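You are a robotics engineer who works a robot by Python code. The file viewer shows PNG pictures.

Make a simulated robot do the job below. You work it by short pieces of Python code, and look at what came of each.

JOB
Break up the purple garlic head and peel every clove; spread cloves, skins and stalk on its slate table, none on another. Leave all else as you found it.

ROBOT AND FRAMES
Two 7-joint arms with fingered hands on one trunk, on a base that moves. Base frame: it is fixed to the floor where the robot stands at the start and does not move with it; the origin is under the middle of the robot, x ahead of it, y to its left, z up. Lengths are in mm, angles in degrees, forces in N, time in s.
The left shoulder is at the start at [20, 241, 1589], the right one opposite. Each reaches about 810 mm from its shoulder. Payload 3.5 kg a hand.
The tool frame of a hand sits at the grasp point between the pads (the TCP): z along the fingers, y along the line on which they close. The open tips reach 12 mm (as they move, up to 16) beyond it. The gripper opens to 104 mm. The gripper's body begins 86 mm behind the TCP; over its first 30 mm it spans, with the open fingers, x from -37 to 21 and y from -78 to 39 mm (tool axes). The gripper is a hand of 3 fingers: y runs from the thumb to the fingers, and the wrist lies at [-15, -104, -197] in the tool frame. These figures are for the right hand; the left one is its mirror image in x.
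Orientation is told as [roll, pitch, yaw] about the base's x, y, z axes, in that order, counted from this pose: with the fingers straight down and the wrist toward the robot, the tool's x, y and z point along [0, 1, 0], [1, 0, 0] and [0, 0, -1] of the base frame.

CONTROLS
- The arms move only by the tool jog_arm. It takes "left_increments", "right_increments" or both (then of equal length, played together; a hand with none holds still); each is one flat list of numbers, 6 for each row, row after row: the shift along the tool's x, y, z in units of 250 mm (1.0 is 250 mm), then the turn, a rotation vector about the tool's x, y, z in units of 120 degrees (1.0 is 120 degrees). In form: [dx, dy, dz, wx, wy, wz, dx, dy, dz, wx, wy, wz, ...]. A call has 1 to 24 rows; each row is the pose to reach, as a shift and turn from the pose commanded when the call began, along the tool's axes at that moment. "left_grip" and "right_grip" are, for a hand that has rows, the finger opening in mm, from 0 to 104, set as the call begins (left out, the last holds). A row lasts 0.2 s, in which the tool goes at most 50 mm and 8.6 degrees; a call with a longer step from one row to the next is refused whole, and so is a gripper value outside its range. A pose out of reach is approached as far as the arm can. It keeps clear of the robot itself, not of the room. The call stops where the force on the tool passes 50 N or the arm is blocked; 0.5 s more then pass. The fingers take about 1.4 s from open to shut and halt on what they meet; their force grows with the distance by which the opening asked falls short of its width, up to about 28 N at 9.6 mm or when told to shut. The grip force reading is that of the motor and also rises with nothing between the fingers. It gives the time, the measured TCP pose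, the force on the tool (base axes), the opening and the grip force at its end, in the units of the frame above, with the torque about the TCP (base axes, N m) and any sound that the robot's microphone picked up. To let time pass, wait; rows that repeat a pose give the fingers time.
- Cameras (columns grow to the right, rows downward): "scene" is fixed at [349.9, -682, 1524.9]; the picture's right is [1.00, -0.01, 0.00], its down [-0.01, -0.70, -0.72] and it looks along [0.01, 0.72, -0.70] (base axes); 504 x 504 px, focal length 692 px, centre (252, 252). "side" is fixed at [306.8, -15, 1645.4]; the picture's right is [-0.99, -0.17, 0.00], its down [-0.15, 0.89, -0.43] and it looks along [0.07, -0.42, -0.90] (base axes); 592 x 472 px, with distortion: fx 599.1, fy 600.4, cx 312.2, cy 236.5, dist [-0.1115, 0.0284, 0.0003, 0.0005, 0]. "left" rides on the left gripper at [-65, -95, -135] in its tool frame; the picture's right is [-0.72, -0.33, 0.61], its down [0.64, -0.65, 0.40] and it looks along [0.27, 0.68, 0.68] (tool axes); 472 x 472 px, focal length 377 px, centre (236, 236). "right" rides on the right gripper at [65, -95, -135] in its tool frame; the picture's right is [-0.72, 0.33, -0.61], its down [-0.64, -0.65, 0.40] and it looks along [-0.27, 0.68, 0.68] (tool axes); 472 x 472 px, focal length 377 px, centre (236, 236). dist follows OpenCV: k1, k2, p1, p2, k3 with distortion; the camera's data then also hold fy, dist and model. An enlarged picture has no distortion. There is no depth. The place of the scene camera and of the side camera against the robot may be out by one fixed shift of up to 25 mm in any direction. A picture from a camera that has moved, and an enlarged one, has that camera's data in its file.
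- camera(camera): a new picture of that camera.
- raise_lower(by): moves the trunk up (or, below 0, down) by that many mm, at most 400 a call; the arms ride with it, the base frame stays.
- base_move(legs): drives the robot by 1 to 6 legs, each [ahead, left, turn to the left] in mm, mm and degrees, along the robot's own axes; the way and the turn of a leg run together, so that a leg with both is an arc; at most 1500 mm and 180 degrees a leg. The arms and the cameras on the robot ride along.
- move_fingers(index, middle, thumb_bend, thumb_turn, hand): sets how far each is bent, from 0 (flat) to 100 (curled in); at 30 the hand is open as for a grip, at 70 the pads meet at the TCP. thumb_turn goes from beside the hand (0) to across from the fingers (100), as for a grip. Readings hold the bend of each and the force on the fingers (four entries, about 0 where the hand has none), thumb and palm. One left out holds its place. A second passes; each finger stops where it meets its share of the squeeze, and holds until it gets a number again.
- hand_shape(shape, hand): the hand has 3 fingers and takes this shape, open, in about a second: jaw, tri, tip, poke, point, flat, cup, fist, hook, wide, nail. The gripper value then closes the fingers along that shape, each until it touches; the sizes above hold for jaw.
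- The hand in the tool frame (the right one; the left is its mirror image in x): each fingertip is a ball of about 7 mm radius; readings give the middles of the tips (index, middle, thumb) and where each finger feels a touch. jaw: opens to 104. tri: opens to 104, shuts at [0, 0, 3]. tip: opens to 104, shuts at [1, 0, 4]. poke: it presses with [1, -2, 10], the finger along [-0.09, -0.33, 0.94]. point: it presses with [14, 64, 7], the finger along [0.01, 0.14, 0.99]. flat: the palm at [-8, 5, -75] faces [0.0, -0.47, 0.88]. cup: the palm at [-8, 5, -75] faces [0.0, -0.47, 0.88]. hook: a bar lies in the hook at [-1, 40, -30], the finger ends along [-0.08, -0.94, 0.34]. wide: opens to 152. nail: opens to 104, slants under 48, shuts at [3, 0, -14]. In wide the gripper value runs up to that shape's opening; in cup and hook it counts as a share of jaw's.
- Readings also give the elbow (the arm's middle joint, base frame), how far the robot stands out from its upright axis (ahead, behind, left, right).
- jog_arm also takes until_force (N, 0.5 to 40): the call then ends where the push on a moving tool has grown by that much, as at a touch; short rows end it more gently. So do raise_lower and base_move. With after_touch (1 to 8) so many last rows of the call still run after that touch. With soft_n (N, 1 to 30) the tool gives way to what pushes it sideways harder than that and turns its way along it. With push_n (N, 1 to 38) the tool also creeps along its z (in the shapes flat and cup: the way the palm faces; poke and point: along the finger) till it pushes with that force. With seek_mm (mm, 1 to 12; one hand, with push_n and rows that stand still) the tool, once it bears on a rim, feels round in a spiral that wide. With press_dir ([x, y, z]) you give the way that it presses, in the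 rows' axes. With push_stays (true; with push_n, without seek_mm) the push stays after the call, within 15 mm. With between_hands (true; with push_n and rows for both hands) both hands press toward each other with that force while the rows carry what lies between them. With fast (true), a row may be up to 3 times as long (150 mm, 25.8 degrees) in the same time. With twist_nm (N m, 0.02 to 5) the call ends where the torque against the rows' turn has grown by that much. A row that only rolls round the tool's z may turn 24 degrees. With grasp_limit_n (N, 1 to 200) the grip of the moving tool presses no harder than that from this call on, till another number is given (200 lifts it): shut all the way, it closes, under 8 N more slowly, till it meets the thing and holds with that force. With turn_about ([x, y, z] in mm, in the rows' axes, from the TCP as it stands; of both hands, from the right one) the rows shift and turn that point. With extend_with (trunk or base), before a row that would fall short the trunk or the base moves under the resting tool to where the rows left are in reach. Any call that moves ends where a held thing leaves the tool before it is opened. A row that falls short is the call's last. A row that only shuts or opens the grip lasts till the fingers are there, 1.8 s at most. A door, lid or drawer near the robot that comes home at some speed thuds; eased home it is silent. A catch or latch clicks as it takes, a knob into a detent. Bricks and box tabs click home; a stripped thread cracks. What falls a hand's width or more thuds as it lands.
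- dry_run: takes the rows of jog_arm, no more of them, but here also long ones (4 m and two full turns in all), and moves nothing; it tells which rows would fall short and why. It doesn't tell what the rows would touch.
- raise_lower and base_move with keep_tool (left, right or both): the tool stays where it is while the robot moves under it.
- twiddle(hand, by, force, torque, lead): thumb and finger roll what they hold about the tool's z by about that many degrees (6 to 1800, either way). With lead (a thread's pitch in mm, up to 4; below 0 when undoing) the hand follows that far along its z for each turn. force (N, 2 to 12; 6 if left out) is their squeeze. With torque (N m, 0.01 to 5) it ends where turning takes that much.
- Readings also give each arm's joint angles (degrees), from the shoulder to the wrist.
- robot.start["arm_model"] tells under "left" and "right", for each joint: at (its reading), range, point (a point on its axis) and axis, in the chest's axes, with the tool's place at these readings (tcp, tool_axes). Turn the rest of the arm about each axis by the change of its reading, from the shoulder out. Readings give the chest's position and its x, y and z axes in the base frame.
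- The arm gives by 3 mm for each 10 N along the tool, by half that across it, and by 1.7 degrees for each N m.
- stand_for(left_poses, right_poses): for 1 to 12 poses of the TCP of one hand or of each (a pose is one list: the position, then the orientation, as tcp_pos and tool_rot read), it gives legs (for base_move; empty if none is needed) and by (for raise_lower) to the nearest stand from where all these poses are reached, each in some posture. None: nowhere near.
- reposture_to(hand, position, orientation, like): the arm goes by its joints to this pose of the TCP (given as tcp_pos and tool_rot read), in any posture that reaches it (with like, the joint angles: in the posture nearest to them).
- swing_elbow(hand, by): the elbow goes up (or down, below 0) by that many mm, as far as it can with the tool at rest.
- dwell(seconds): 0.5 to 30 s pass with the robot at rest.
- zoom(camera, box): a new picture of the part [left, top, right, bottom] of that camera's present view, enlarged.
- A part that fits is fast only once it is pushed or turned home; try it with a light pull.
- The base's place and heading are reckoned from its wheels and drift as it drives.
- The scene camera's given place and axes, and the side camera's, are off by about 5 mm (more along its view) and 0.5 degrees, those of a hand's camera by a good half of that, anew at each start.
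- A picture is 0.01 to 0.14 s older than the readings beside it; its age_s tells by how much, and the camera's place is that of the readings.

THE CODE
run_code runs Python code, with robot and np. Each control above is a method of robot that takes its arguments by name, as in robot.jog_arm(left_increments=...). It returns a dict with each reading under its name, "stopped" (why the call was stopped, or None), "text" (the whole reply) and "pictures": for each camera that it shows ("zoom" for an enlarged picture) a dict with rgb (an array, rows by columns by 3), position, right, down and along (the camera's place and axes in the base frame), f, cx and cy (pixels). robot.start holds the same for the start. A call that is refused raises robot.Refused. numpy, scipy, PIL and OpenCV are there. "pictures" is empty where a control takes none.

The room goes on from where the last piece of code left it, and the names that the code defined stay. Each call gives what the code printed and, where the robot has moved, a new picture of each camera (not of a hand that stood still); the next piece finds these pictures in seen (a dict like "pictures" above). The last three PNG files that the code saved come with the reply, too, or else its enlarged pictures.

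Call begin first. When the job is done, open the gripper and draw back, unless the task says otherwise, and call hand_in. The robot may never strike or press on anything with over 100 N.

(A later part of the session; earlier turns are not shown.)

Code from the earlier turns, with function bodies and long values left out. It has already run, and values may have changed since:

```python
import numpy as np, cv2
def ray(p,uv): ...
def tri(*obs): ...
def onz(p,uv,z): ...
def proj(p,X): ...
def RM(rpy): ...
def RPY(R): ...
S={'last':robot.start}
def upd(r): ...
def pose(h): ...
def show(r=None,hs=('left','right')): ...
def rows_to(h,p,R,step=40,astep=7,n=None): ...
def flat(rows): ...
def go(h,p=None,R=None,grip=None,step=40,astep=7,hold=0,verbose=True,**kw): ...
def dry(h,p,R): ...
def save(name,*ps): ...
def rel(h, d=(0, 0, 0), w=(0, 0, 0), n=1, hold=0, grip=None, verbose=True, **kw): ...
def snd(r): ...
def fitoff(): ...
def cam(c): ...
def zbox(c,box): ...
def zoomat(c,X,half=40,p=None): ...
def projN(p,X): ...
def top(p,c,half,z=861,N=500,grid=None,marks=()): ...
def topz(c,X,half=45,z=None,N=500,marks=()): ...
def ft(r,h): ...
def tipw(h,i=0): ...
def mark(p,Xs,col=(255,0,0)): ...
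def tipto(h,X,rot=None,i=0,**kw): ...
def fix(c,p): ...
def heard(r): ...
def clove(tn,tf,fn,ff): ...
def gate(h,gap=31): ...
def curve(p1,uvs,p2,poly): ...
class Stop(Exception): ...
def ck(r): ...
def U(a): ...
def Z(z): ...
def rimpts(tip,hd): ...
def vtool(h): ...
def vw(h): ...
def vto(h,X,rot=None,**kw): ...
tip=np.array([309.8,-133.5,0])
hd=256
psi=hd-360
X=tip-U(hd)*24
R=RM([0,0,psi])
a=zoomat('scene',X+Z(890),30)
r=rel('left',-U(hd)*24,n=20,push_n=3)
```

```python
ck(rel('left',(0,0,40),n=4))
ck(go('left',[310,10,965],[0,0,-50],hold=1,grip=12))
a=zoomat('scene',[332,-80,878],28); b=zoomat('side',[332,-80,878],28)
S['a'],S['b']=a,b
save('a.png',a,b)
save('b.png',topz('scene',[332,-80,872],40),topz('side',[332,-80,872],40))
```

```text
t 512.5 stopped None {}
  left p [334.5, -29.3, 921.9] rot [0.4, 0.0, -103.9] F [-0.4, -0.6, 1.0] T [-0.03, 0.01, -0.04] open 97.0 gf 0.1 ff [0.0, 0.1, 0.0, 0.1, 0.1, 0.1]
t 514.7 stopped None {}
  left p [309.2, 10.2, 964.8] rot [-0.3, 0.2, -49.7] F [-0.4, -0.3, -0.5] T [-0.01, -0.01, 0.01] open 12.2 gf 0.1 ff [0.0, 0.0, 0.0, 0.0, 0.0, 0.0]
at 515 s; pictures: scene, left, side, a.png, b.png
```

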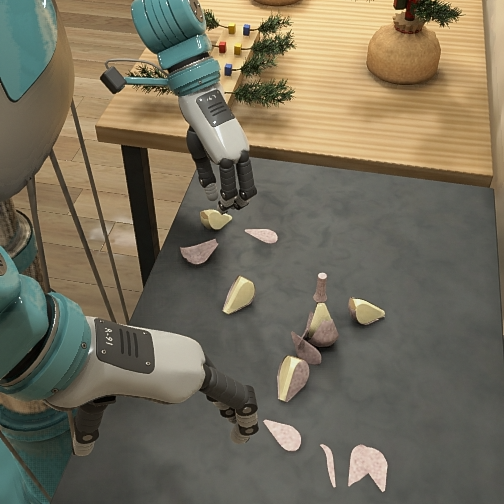

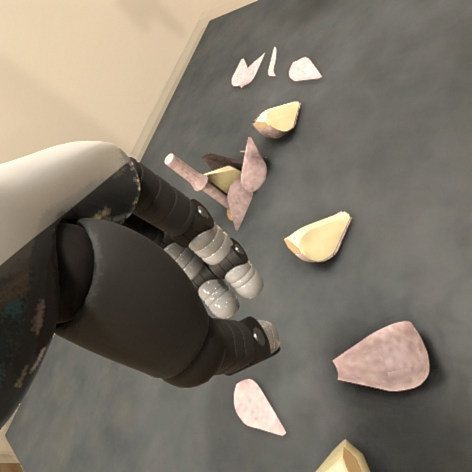

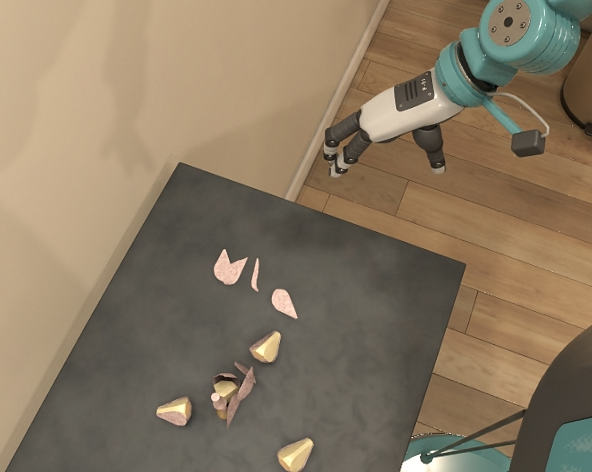

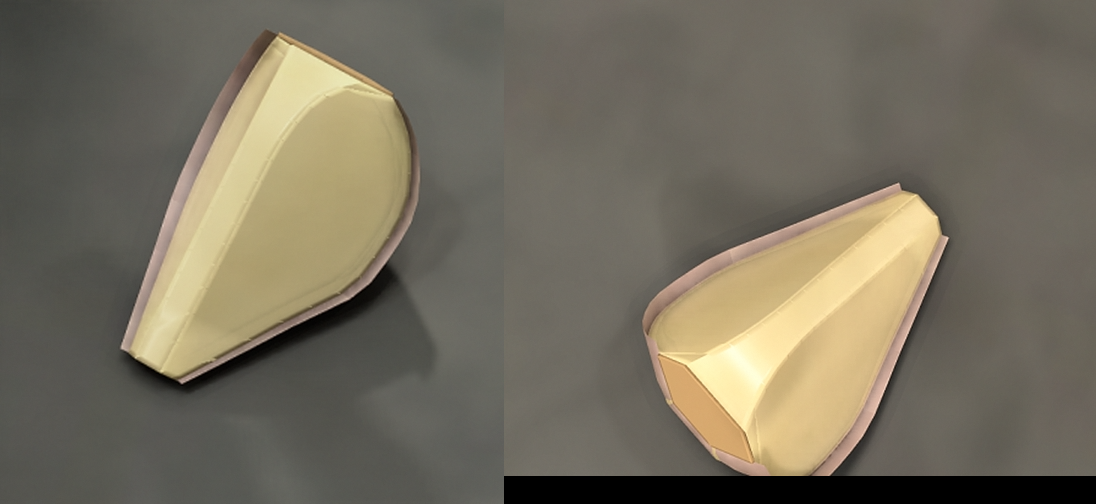

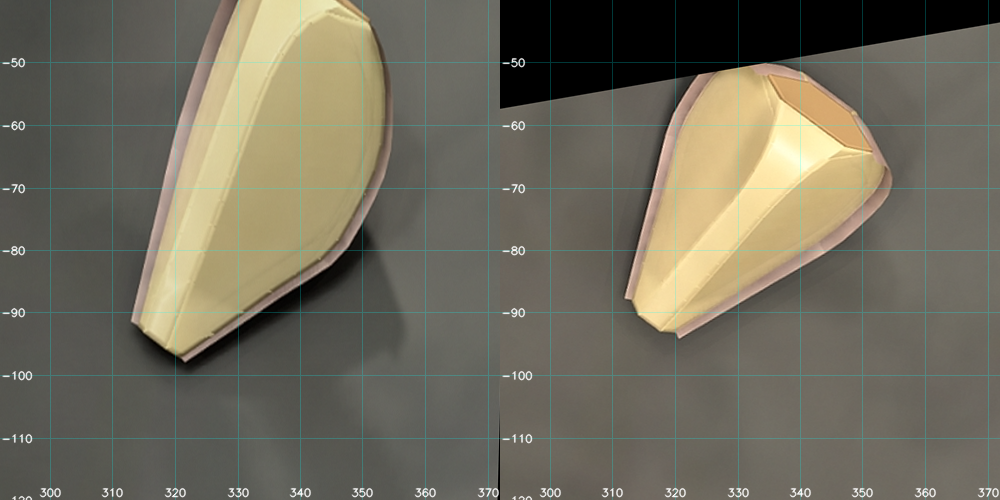

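```python
tip=np.array([316.7,-91,0]);hd=231;psi=hd+90-360
X=tip-U(hd)*33
ck(go('left',X+Z(912),[0,0,psi],hold=2));ft(S['last'],'left')
r=ck(go('left',X-U(hd)*1+Z(894),[0,0,psi],step=1.5,until_force=3));ft(r,'left')
a=zoomat('left',X+Z(885),90);b=zoomat('scene',X+Z(885),32)
r=go('left',X-U(hd)*4+Z(886),[0,0,psi],step=1,until_force=3);ft(r,'left')
save('a.png',a,b);save('b.png',zoomat('left',X+Z(885),90),zoomat('scene',X+Z(885),32))
```

```text
t 515.8 stopped None {}
  left p [337.5, -64.1, 912.4] rot [0.2, -0.1, -39.3] F [0.4, 0.1, -0.9] T [0.01, 0.01, 0.01] open 12.1 gf 0.1 ff [0.0, 0.0, 0.1, 0.1, 0.0, 0.0]
   tips [[-6.2, 12.7, 4.0], [11.4, 13.9, 4.2], [-0.3, -13.7, 2.4]] touch None
t 518.9 stopped None {}
  left p [338.3, -66.3, 894.1] rot [-0.2, 0.0, -38.9] F [-0.1, 0.0, -0.1] T [0.0, -0.04, 0.0] open 12.1 gf 0.0 ff [0.1, 0.0, 0.1, 0.0, 0.1, 0.0]
   tips [[-6.2, 12.7, 4.0], [11.4, 13.9, 4.2], [-0.3, -13.7, 2.4]] touch None
t 521.2 stopped None {}
  left p [340.1, -62.7, 885.6] rot [-0.2, 0.0, -38.9] F [0.4, 0.0, 0.5] T [-0.02, -0.01, 0.0] open 12.1 gf 0.1 ff [0.2, 0.3, 0.0, 0.0, 0.4, 0.0]
   tips [[-6.2, 12.7, 4.0], [11.4, 13.9, 4.2], [-0.3, -13.7, 2.4]] touch [None, None, [2.6, -8.4, 6.9]]
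at 521 s; pictures: scene, left, side, a.png, b.png
```

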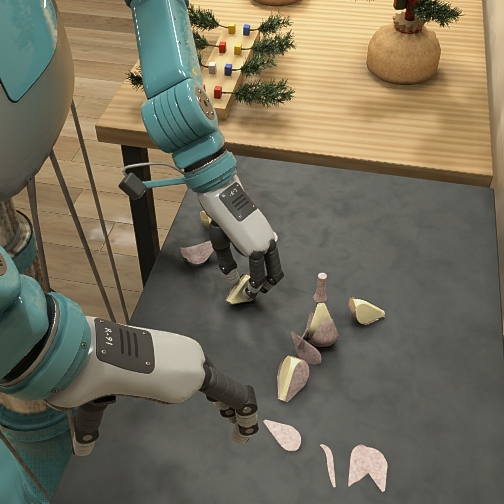

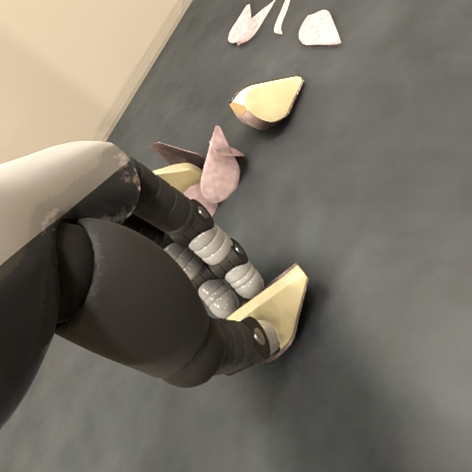

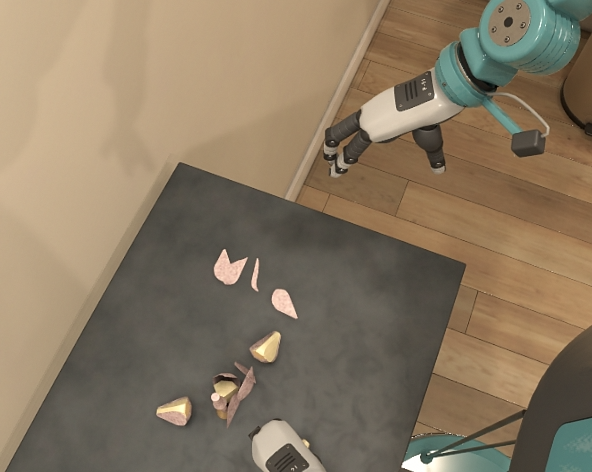

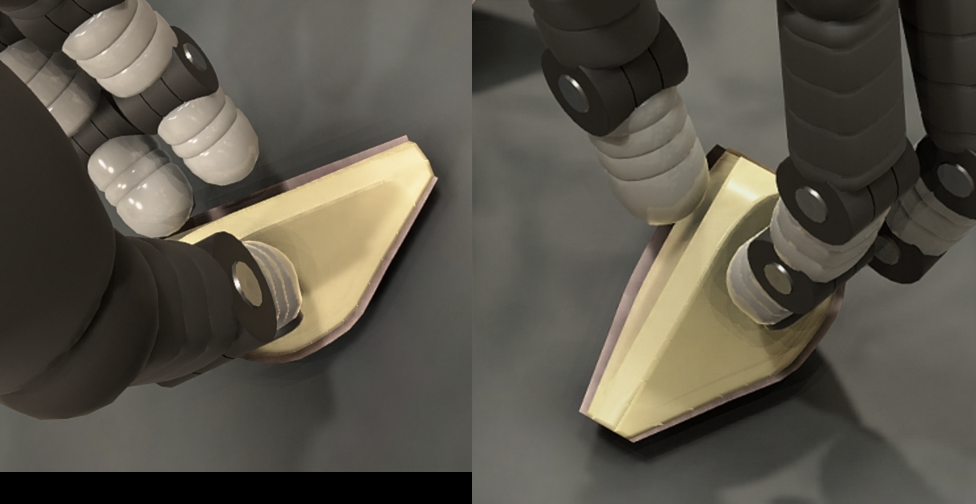

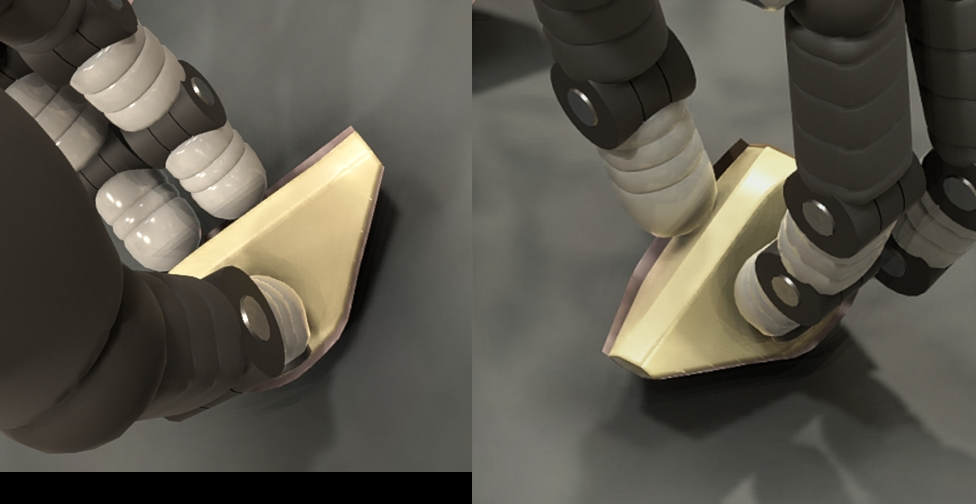

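```python
r=rel('left',-U(hd)*7+Z(-2.5),n=8,hold=2,until_force=4);ft(r,'left')
a=zoomat('left',pose('left')[0],90);b=zoomat('scene',pose('left')[0],32)
save('a.png',a,b)
```

```text
t 523.4 stopped stopped in row 9 (left hand): the force on the tool changed by as much as was asked; the commanded pose now lies on the row's line, as far along as the tool got {}
  left p [343.9, -58.5, 884.3] rot [-0.2, 0.0, -38.9] F [-1.4, 0.2, 2.4] T [0.05, 0.02, -0.01] open 10.4 gf 0.0 ff [0.9, 0.3, 0.0, 0.0, 2.4, 0.0]
   tips [[-6.4, 13.9, 4.1], [11.0, 12.7, 4.0], [-0.3, -13.7, 2.4]] touch [[-6.1, 9.0, 8.0], None, [0.2, -8.8, 7.0]]
at 523 s; pictures: scene, left, side, a.png
```

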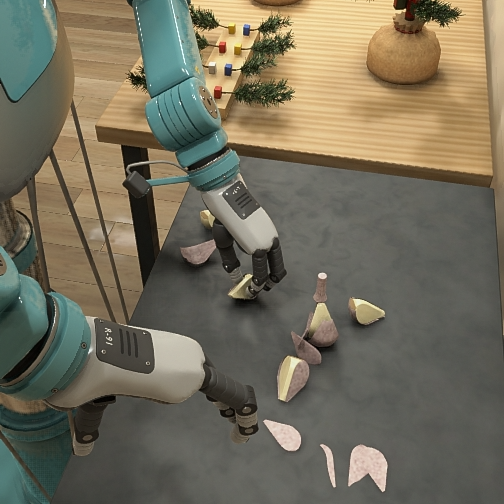

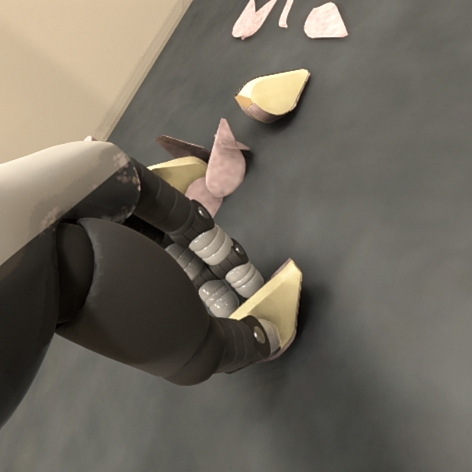

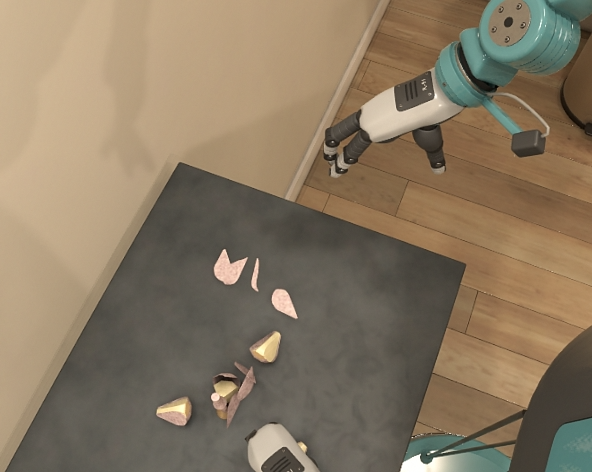

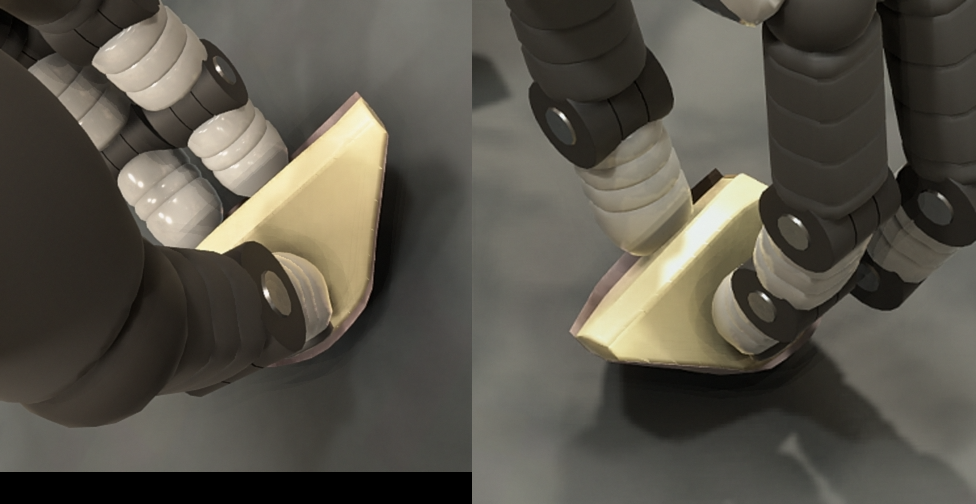

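```python
ims=[];ims2=[]
for i in range(3):
    r=rel('left',-U(hd)*8,n=6,hold=1);ft(r,'left');print(heard(r))
    ims.append(zoomat('left',pose('left')[0],90));ims2.append(zoomat('scene',pose('left')[0],32))
    if heard(r) or r['stopped']:break
save('a.png',*ims);save('b.png',*ims2)
```

```text
t 525.3 stopped None {}
  left p [348.8, -51.2, 886.2] rot [-0.2, 0.0, -39.0] F [0.0, -1.2, 3.8] T [0.0, 0.05, -0.02] open 10.4 gf 0.0 ff [2.3, 0.1, 0.1, 0.0, 2.4, 0.1]
   tips [[-5.5, 13.2, 3.9], [11.0, 12.7, 4.0], [-0.3, -13.7, 2.4]] touch [[-5.9, 7.9, 7.2], None, [-1.1, -9.2, 5.9]]
None
t 527.2 stopped None {}
  left p [353.2, -45.8, 885.5] rot [-0.1, 0.1, -38.8] F [-0.6, -0.9, 1.6] T [0.04, 0.02, -0.04] open 10.9 gf 0.0 ff [1.7, 0.0, 0.1, 0.1, 2.3, 0.1]
   tips [[-5.5, 13.2, 3.9], [11.0, 12.7, 4.0], [-0.3, -13.7, 2.4]] touch [[-6.9, 7.9, 6.6], None, [-2.2, -8.5, 6.1]]
None
t 529.1 stopped None {}
  left p [358.3, -40.1, 884.0] rot [-0.1, 0.1, -38.8] F [1.1, -0.5, 1.6] T [-0.03, -0.02, -0.02] open 11.4 gf 0.1 ff [1.8, 0.0, 0.0, 0.0, 1.1, 0.1]
   tips [[-7.4, 12.9, 4.6], [11.0, 12.7, 4.0], [-0.3, -13.7, 2.4]] touch [[-7.3, 7.4, 5.9], None, [-2.9, -8.1, 5.9]]
None
at 529 s; pictures: scene, left, side, a.png, b.png
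```

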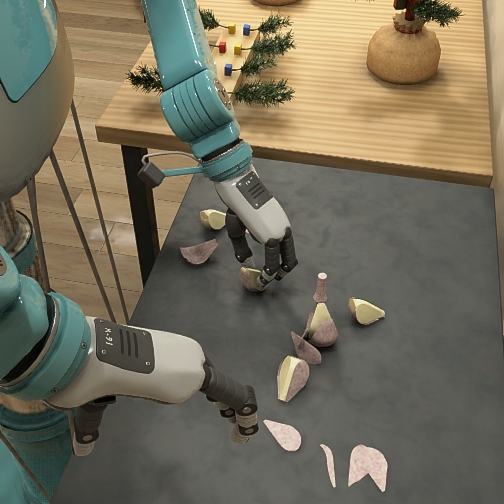

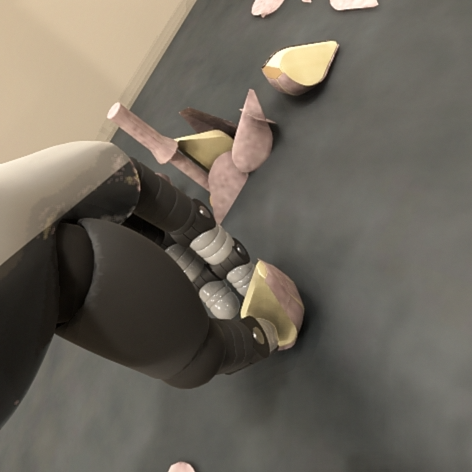

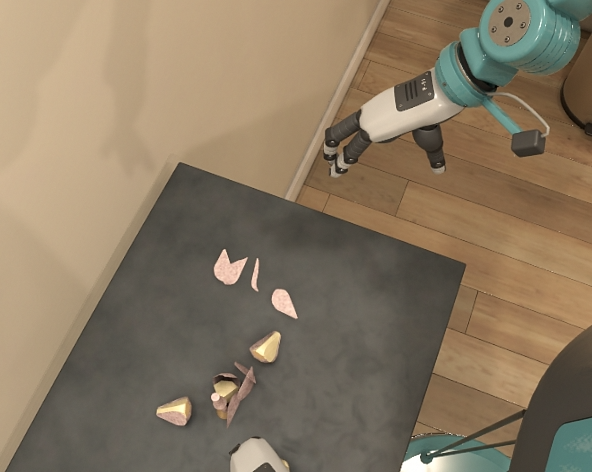

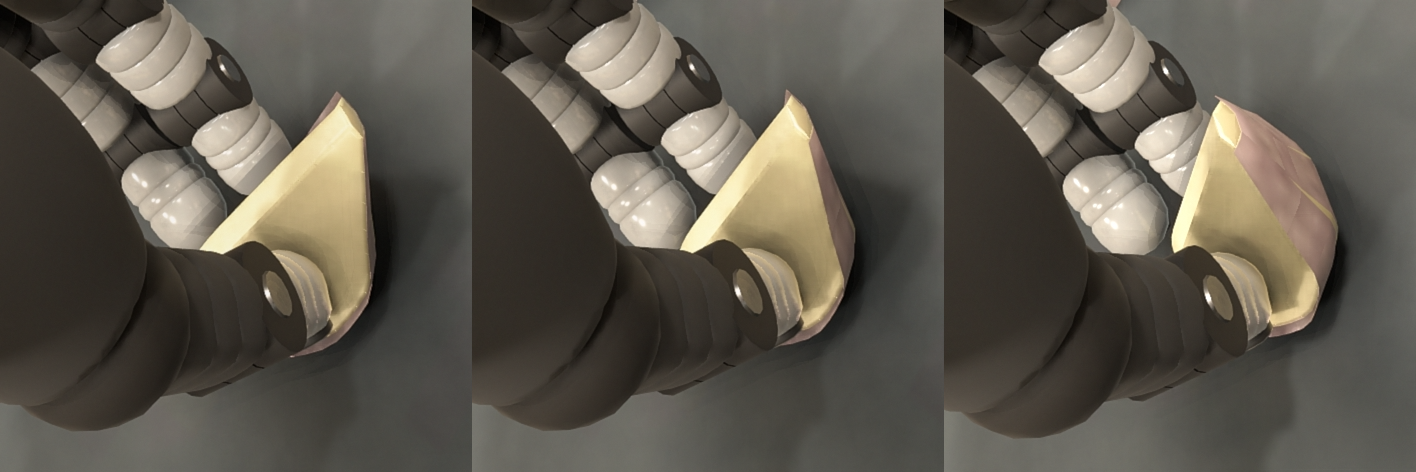

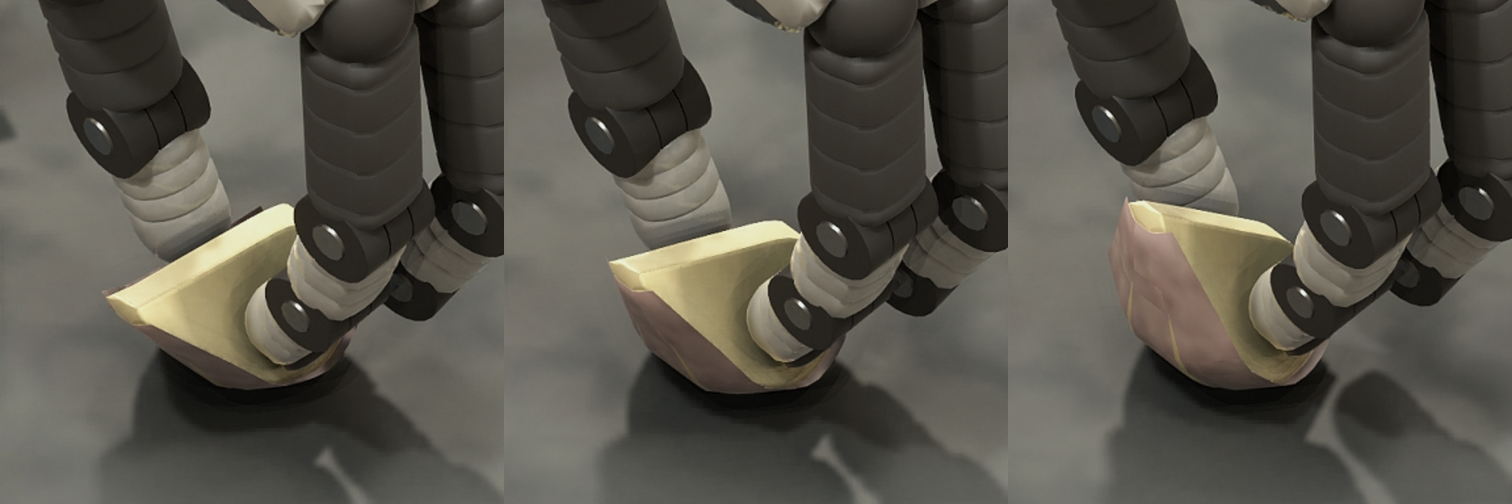

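```python
ims=[];ims2=[]
for i in range(3):
    r=rel('left',-U(hd)*1.5+Z(-1.3),n=3,hold=2);ft(r,'left');print(heard(r))
    ims.append(zoomat('left',pose('left')[0],90));ims2.append(zoomat('scene',pose('left')[0],32))
    if heard(r) or r['stopped'] or r['left_wrist_force'][2]>7:break
save('a.png',*ims);save('b.png',*ims2)
```

```text
t 530.5 stopped None {}
  left p [360.1, -39.7, 883.3] rot [-0.1, 0.1, -38.8] F [0.8, 0.5, 1.9] T [-0.03, 0.01, 0.03] open 11.3 gf 0.1 ff [1.9, 0.0, 0.0, 0.0, 1.3, 0.0]
   tips [[-6.5, 13.2, 4.5], [11.0, 12.7, 4.0], [-0.3, -13.7, 2.4]] touch [[-8.1, 7.7, 5.9], None, [-4.7, -9.2, 6.1]]
None
t 531.7 stopped None {}
  left p [360.5, -38.1, 882.6] rot [-0.1, 0.1, -38.8] F [0.7, -0.6, 1.2] T [-0.02, -0.01, 0.03] open 11.5 gf 0.1 ff [1.6, 0.1, 0.1, 0.0, 1.1, 0.0]
   tips [[-6.5, 13.2, 4.5], [11.0, 12.7, 4.0], [1.0, -13.5, 3.0]] touch [[-8.2, 6.9, 6.0], None, [-3.4, -8.8, 5.4]]
None
t 533.0 stopped None {}
  left p [361.7, -35.5, 880.3] rot [-0.1, 0.1, -38.8] F [1.2, 0.0, 0.9] T [-0.03, 0.03, 0.03] open 11.6 gf 0.0 ff [1.4, 0.0, 0.0, 0.1, 1.3, 0.0]
   tips [[-6.5, 13.2, 4.5], [11.0, 12.7, 4.0], [0.2, -13.8, 3.2]] touch [[-6.2, 8.7, 6.3], None, [-4.0, -9.4, 4.9]]
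None
at 533 s; pictures: scene, left, side, a.png, b.png
```

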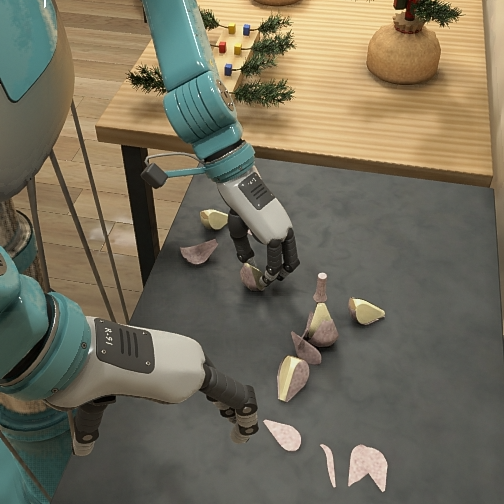

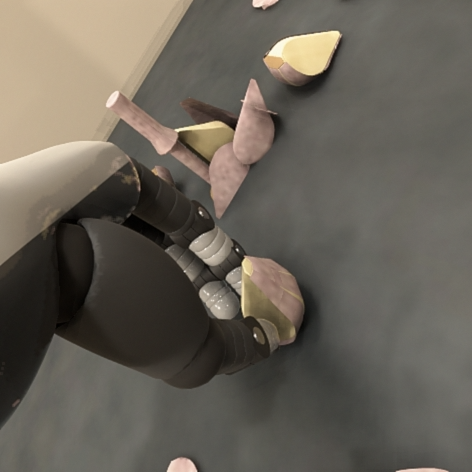

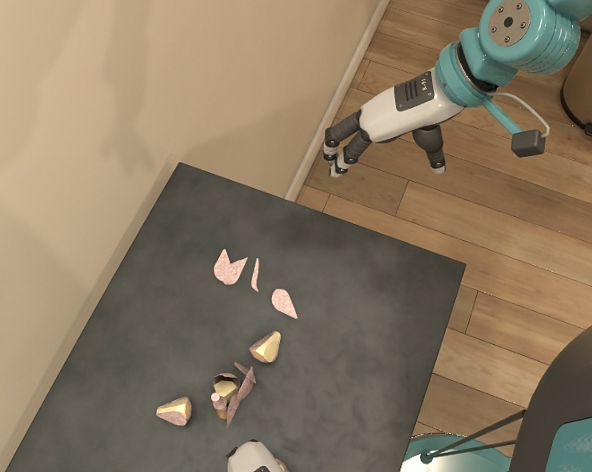

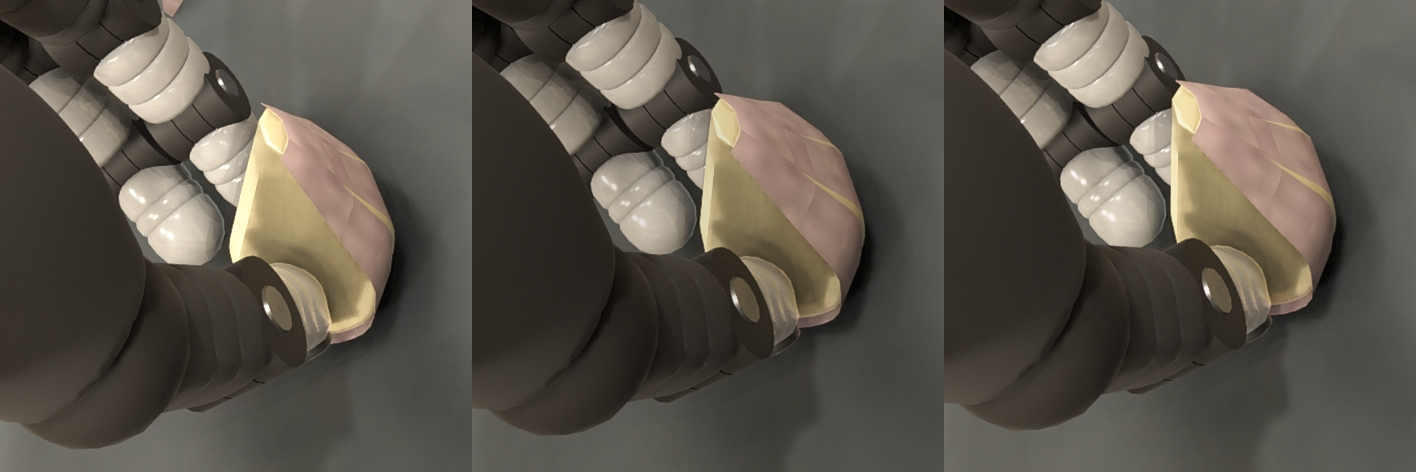

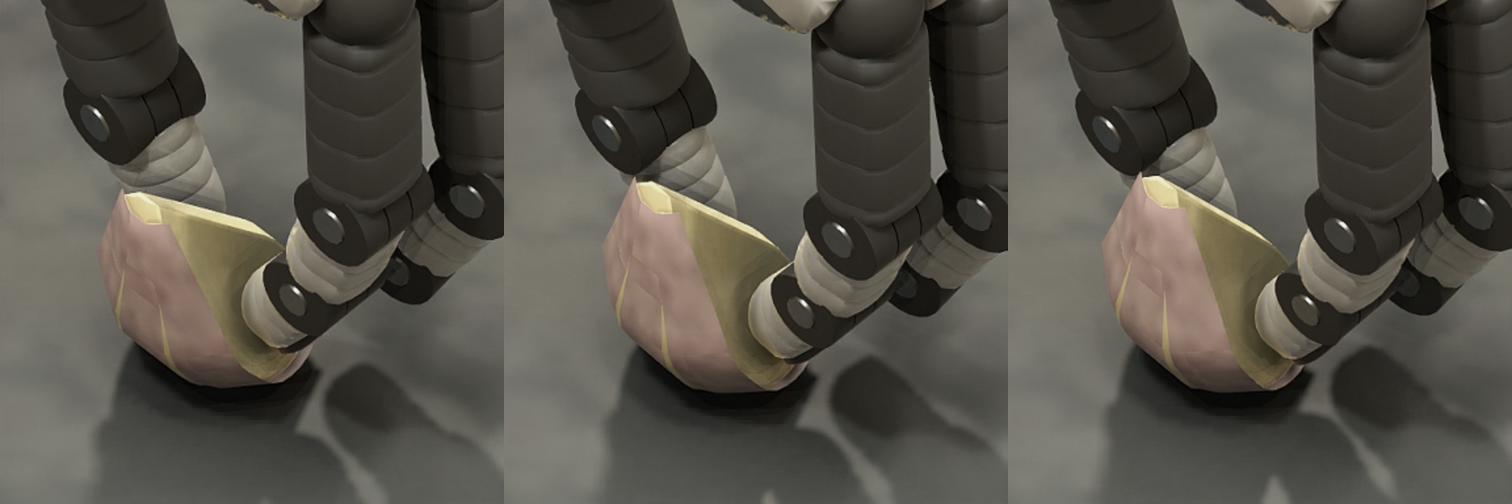

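```python
ims=[];ims2=[]
r=rel('left',U(hd)*6+Z(2.5),n=5);ft(r,'left')
r=rel('left',U(hd)*8+Z(0.5),n=6,hold=2);ft(r,'left')
ims.append(zoomat('left',pose('left')[0],90));ims2.append(zoomat('scene',pose('left')[0],32))
for i in range(2):
    if heard(r) or r['stopped'] or r['left_wrist_force'][2]>8:break
    r=rel('left',Z(-1.5),n=3,hold=2);ft(r,'left');print(heard(r))
    ims.append(zoomat('left',pose('left')[0],90));ims2.append(zoomat('scene',pose('left')[0],32))
save('a.png',*ims);save('b.png',*ims2)
```

```text
t 534.4 stopped None {}
  left p [356.7, -40.8, 883.4] rot [-0.1, 0.1, -38.8] F [0.2, -0.2, 0.3] T [-0.05, 0.0, 0.0] open 11.9 gf 0.0 ff [0.4, 0.0, 0.0, 0.1, 0.4, 0.1]
   tips [[-6.5, 13.2, 4.5], [11.0, 12.7, 4.0], [-1.0, -13.9, 1.9]] touch [[-6.9, 6.9, 7.9], None, [-4.1, -7.6, 6.1]]
t 536.1 stopped None {}
  left p [351.8, -47.6, 884.3] rot [-0.1, 0.1, -38.8] F [0.4, -0.2, 0.3] T [-0.02, 0.01, 0.01] open 11.8 gf 0.0 ff [0.1, 0.1, 0.0, 0.1, 0.2, 0.1]
   tips [[-6.5, 13.2, 4.5], [11.0, 12.7, 4.0], [0.3, -14.2, 3.2]] touch None
t 537.6 stopped None {}
  left p [352.2, -47.6, 882.0] rot [-0.1, 0.1, -38.8] F [0.6, -0.2, 1.2] T [0.0, 0.0, 0.0] open 12.2 gf 0.1 ff [0.6, 0.0, 0.1, 0.1, 0.4, 0.1]
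   tips [[-6.9, 14.1, 4.1], [11.0, 12.7, 4.0], [0.3, -14.2, 3.2]] touch [[-6.6, 7.7, 6.5], None, [-2.8, -9.3, 6.1]]
None
t 538.9 stopped None {}
  left p [353.4, -47.5, 881.4] rot [-0.1, 0.1, -38.8] F [-0.2, -0.2, 2.1] T [0.02, 0.02, -0.03] open 13.0 gf 0.2 ff [1.2, 0.0, 0.0, 0.0, 1.7, 0.0]
   tips [[-6.0, 13.1, 3.9], [11.0, 12.7, 4.0], [0.3, -14.2, 3.2]] touch [[-5.8, 8.0, 7.2], None, [-3.1, -9.5, 5.2]]
None
at 539 s; pictures: scene, left, side, a.png, b.png
```

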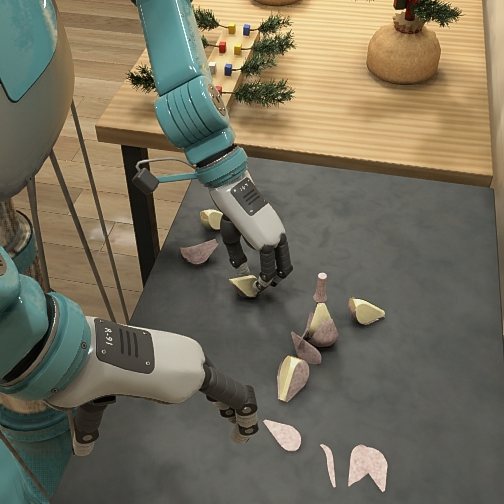

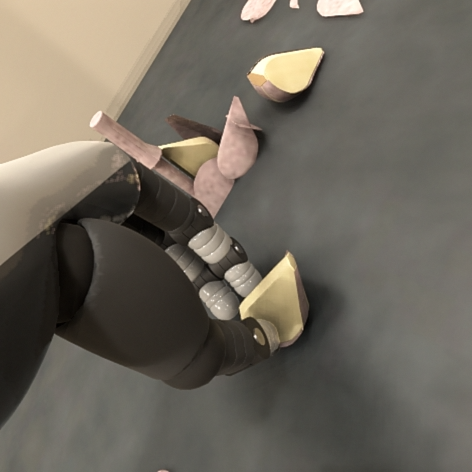

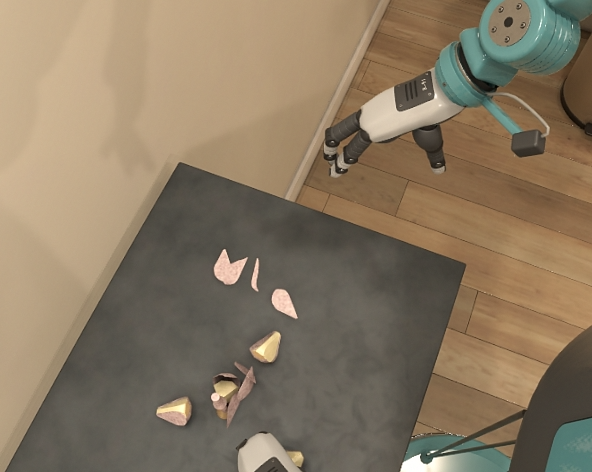

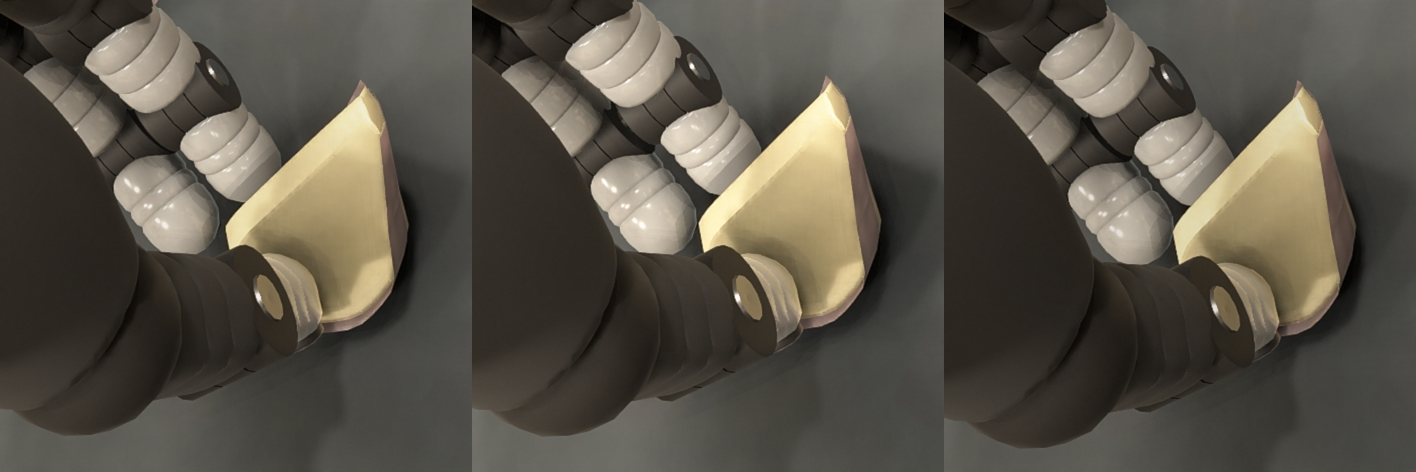

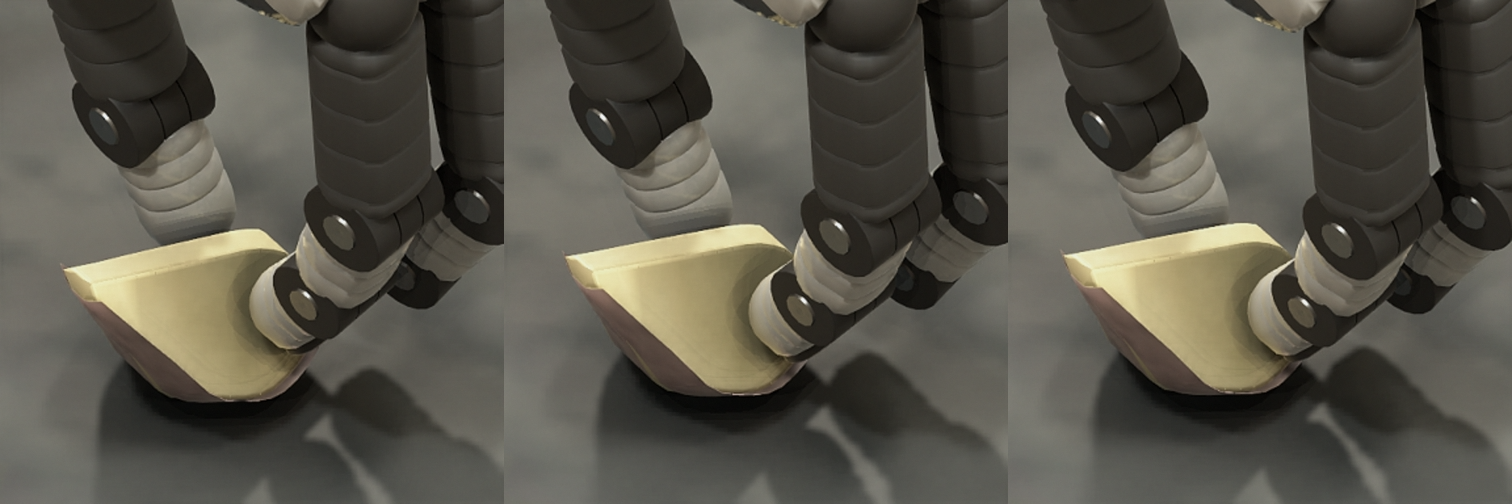

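```python
ims=[];ims2=[]
for i in range(3):
    if heard(r) or r['stopped'] or r['left_wrist_force'][2]>8:break
    r=rel('left',Z(-1.5)+U(hd)*0.5,n=3,hold=2);ft(r,'left');print(heard(r))
    ims.append(zoomat('left',pose('left')[0],90));ims2.append(zoomat('scene',pose('left')[0],32))
save('a.png',*ims);save('b.png',*ims2)
```

```text
t 540.4 stopped None {}
  left p [351.6, -48.0, 881.6] rot [-0.1, 0.1, -38.8] F [0.3, 1.8, 4.2] T [-0.01, 0.02, 0.0] open 11.0 gf 0.0 ff [2.2, 0.1, 0.0, 0.0, 3.9, 0.0]
   tips [[-6.0, 13.1, 3.9], [11.0, 12.7, 4.0], [0.3, -14.2, 3.2]] touch [[-5.0, 8.8, 7.6], None, [-1.8, -8.5, 5.8]]
None
t 541.4 stopped None {}
  left p [352.0, -48.5, 879.7] rot [-0.1, 0.1, -38.8] F [0.7, 2.4, 7.5] T [0.02, 0.04, -0.01] open 11.9 gf 0.1 ff [2.4, 0.1, 0.0, 0.0, 5.5, 0.0]
   tips [[-6.0, 13.1, 3.9], [11.0, 12.7, 4.0], [0.3, -14.2, 3.2]] touch [[-6.0, 7.6, 5.6], None, [-2.3, -9.3, 5.3]]
None
t 542.9 stopped None {}
  left p [352.0, -48.8, 879.4] rot [-0.1, 0.0, -38.8] F [-0.3, 2.4, 8.4] T [0.07, 0.1, -0.03] open 12.2 gf 0.0 ff [3.6, 0.0, 0.0, 0.0, 6.9, 0.0]
   tips [[-6.0, 13.1, 3.9], [11.0, 12.7, 4.0], [-0.2, -15.5, 2.1]] touch [[-5.0, 8.9, 7.4], None, [-2.2, -10.5, 6.8]]
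None
at 543 s; pictures: scene, side, a.png, b.png
```

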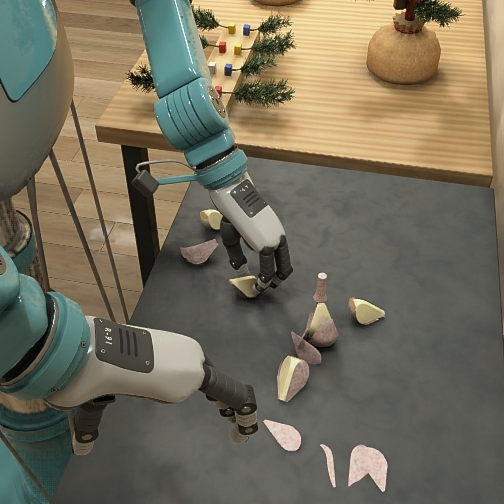

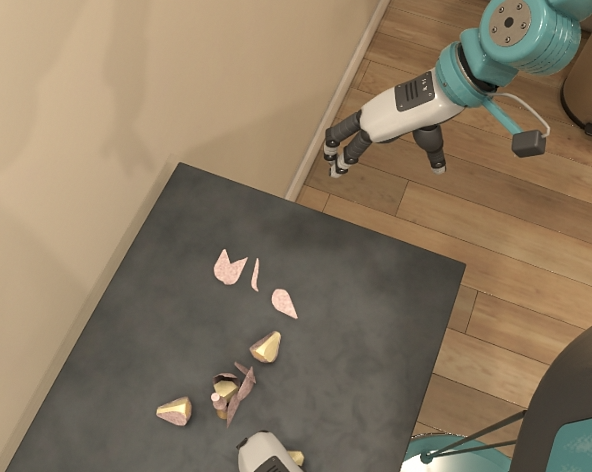

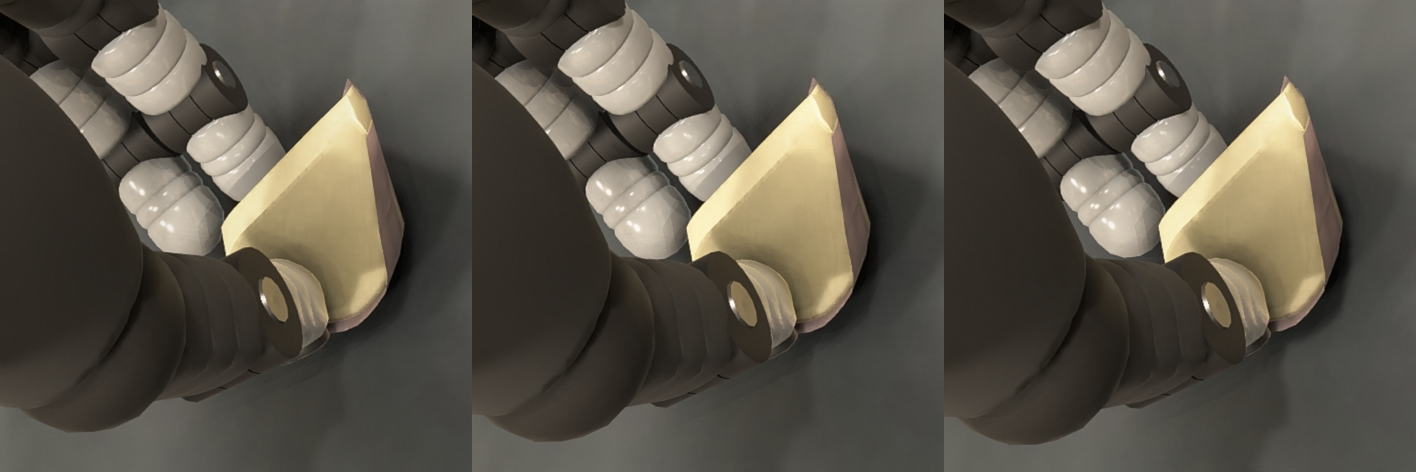

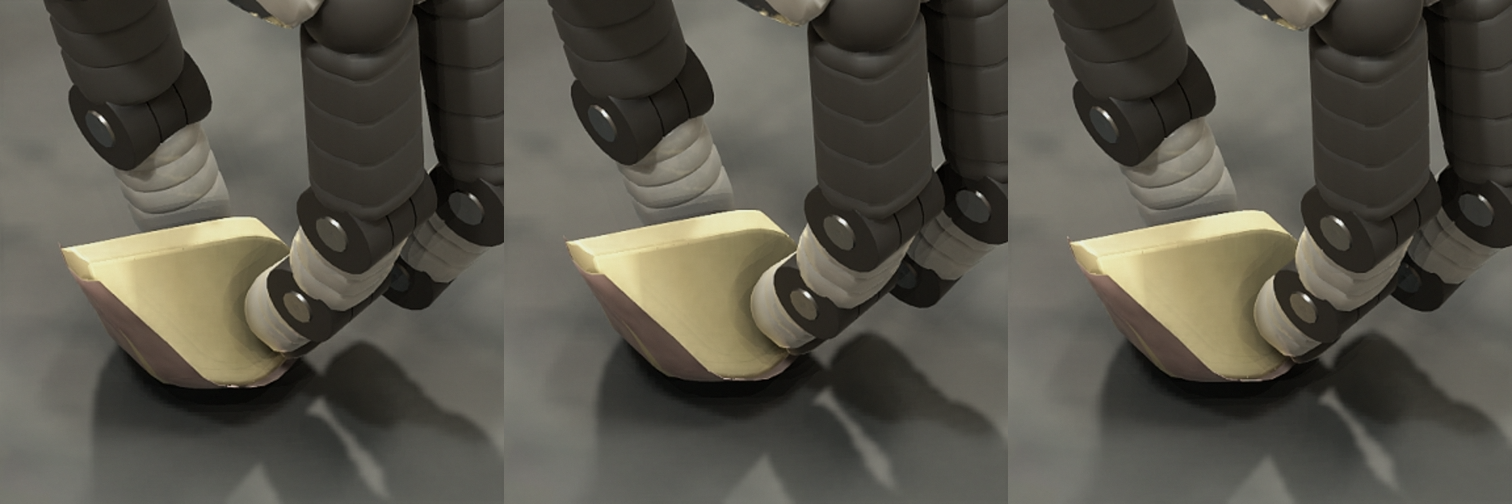

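```python
r=rel('left',Z(3.5),n=4,hold=1);ft(r,'left')
r=rel('left',U(hd)*14+Z(2),n=12,hold=1);ft(r,'left')
a=zoomat('scene',pose('left')[0],32)
r=rel('left',Z(30),n=6)
ck(go('left',[330,90,1000],[0,0,-30],hold=1))
r=upd(robot.hand_shape(shape='tip',hand='right'))
r=rel('right',hold=6,grip=60,grasp_limit_n=200);ft(r,'right')
r=rel('right',hold=6,grip=44,grasp_limit_n=200);ft(r,'right')
b=zoomat('scene',[338,-65,878],28);c=zoomat('side',[338,-65,878],28);S['a'],S['b']=b,c
save('a.png',a,b,c)
```

```text
t 544.4 stopped None {}
  left p [352.4, -48.7, 880.7] rot [-0.1, 0.1, -38.8] F [0.4, 0.0, 2.2] T [0.01, 0.02, -0.03] open 10.5 gf 0.1 ff [2.8, 0.0, 0.0, 0.1, 4.0, 0.0]
   tips [[-5.9, 13.9, 4.0], [11.0, 12.7, 4.0], [-1.3, -13.6, 3.3]] touch [[-6.9, 9.6, 7.9], None, [-2.8, -8.9, 5.4]]
t 547.5 stopped None {}
  left p [342.3, -59.7, 882.8] rot [-0.1, 0.1, -38.8] F [0.4, 0.3, 0.4] T [0.01, -0.05, 0.03] open 13.9 gf 0.0 ff [1.3, 0.0, 0.0, 0.0, 1.5, 0.0]
   tips [[-6.1, 13.0, 3.2], [11.0, 12.7, 4.0], [0.0, -13.8, 1.5]] touch [[-5.7, 8.0, 6.2], None, [-3.1, -8.4, 5.4]]
t 549.1 stopped None {}
  left p [340.8, -59.3, 911.5] rot [-0.1, 0.1, -38.8] F [-0.5, 0.0, -0.2] T [-0.02, -0.01, -0.03] open 10.6 gf 0.1 ff [0.0, 0.0, 0.0, 0.0, 0.1, 0.0]
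t 550.7 stopped None {}
  left p [333.2, 90.2, 1000.2] rot [-0.2, 0.0, -30.4] F [0.2, 1.0, 1.8] T [0.02, -0.04, 0.01] open 10.6 gf 0.1 ff [0.0, 0.0, 0.0, 0.1, 0.0, 0.0]
t 554.0 stopped None {}
  right p [280.9, -380.0, 1059.0] rot [0.2, -0.3, 10.1] F [0.6, -0.2, -0.3] T [0.02, -0.01, -0.05] open 60.6 gf 0.0 ff [0.1, 0.0, 0.1, 0.0, 0.1, 0.0]
   tips [[0.6, 37.4, 5.1], [-9.4, -4.7, -46.5], [-0.4, -37.9, 3.2]] touch None
t 556.2 stopped None {}
  right p [280.9, -380.0, 1059.0] rot [0.2, -0.3, 10.1] F [0.8, 0.8, 0.6] T [0.0, -0.01, 0.03] open 42.2 gf 0.0 ff [0.1, 0.1, 0.0, 0.0, 0.0, 0.0]
   tips [[0.3, 28.8, 3.9], [-9.4, -4.7, -46.5], [-0.2, -30.0, 3.1]] touch None
at 556 s; pictures: scene, right, left, side, a.png
```

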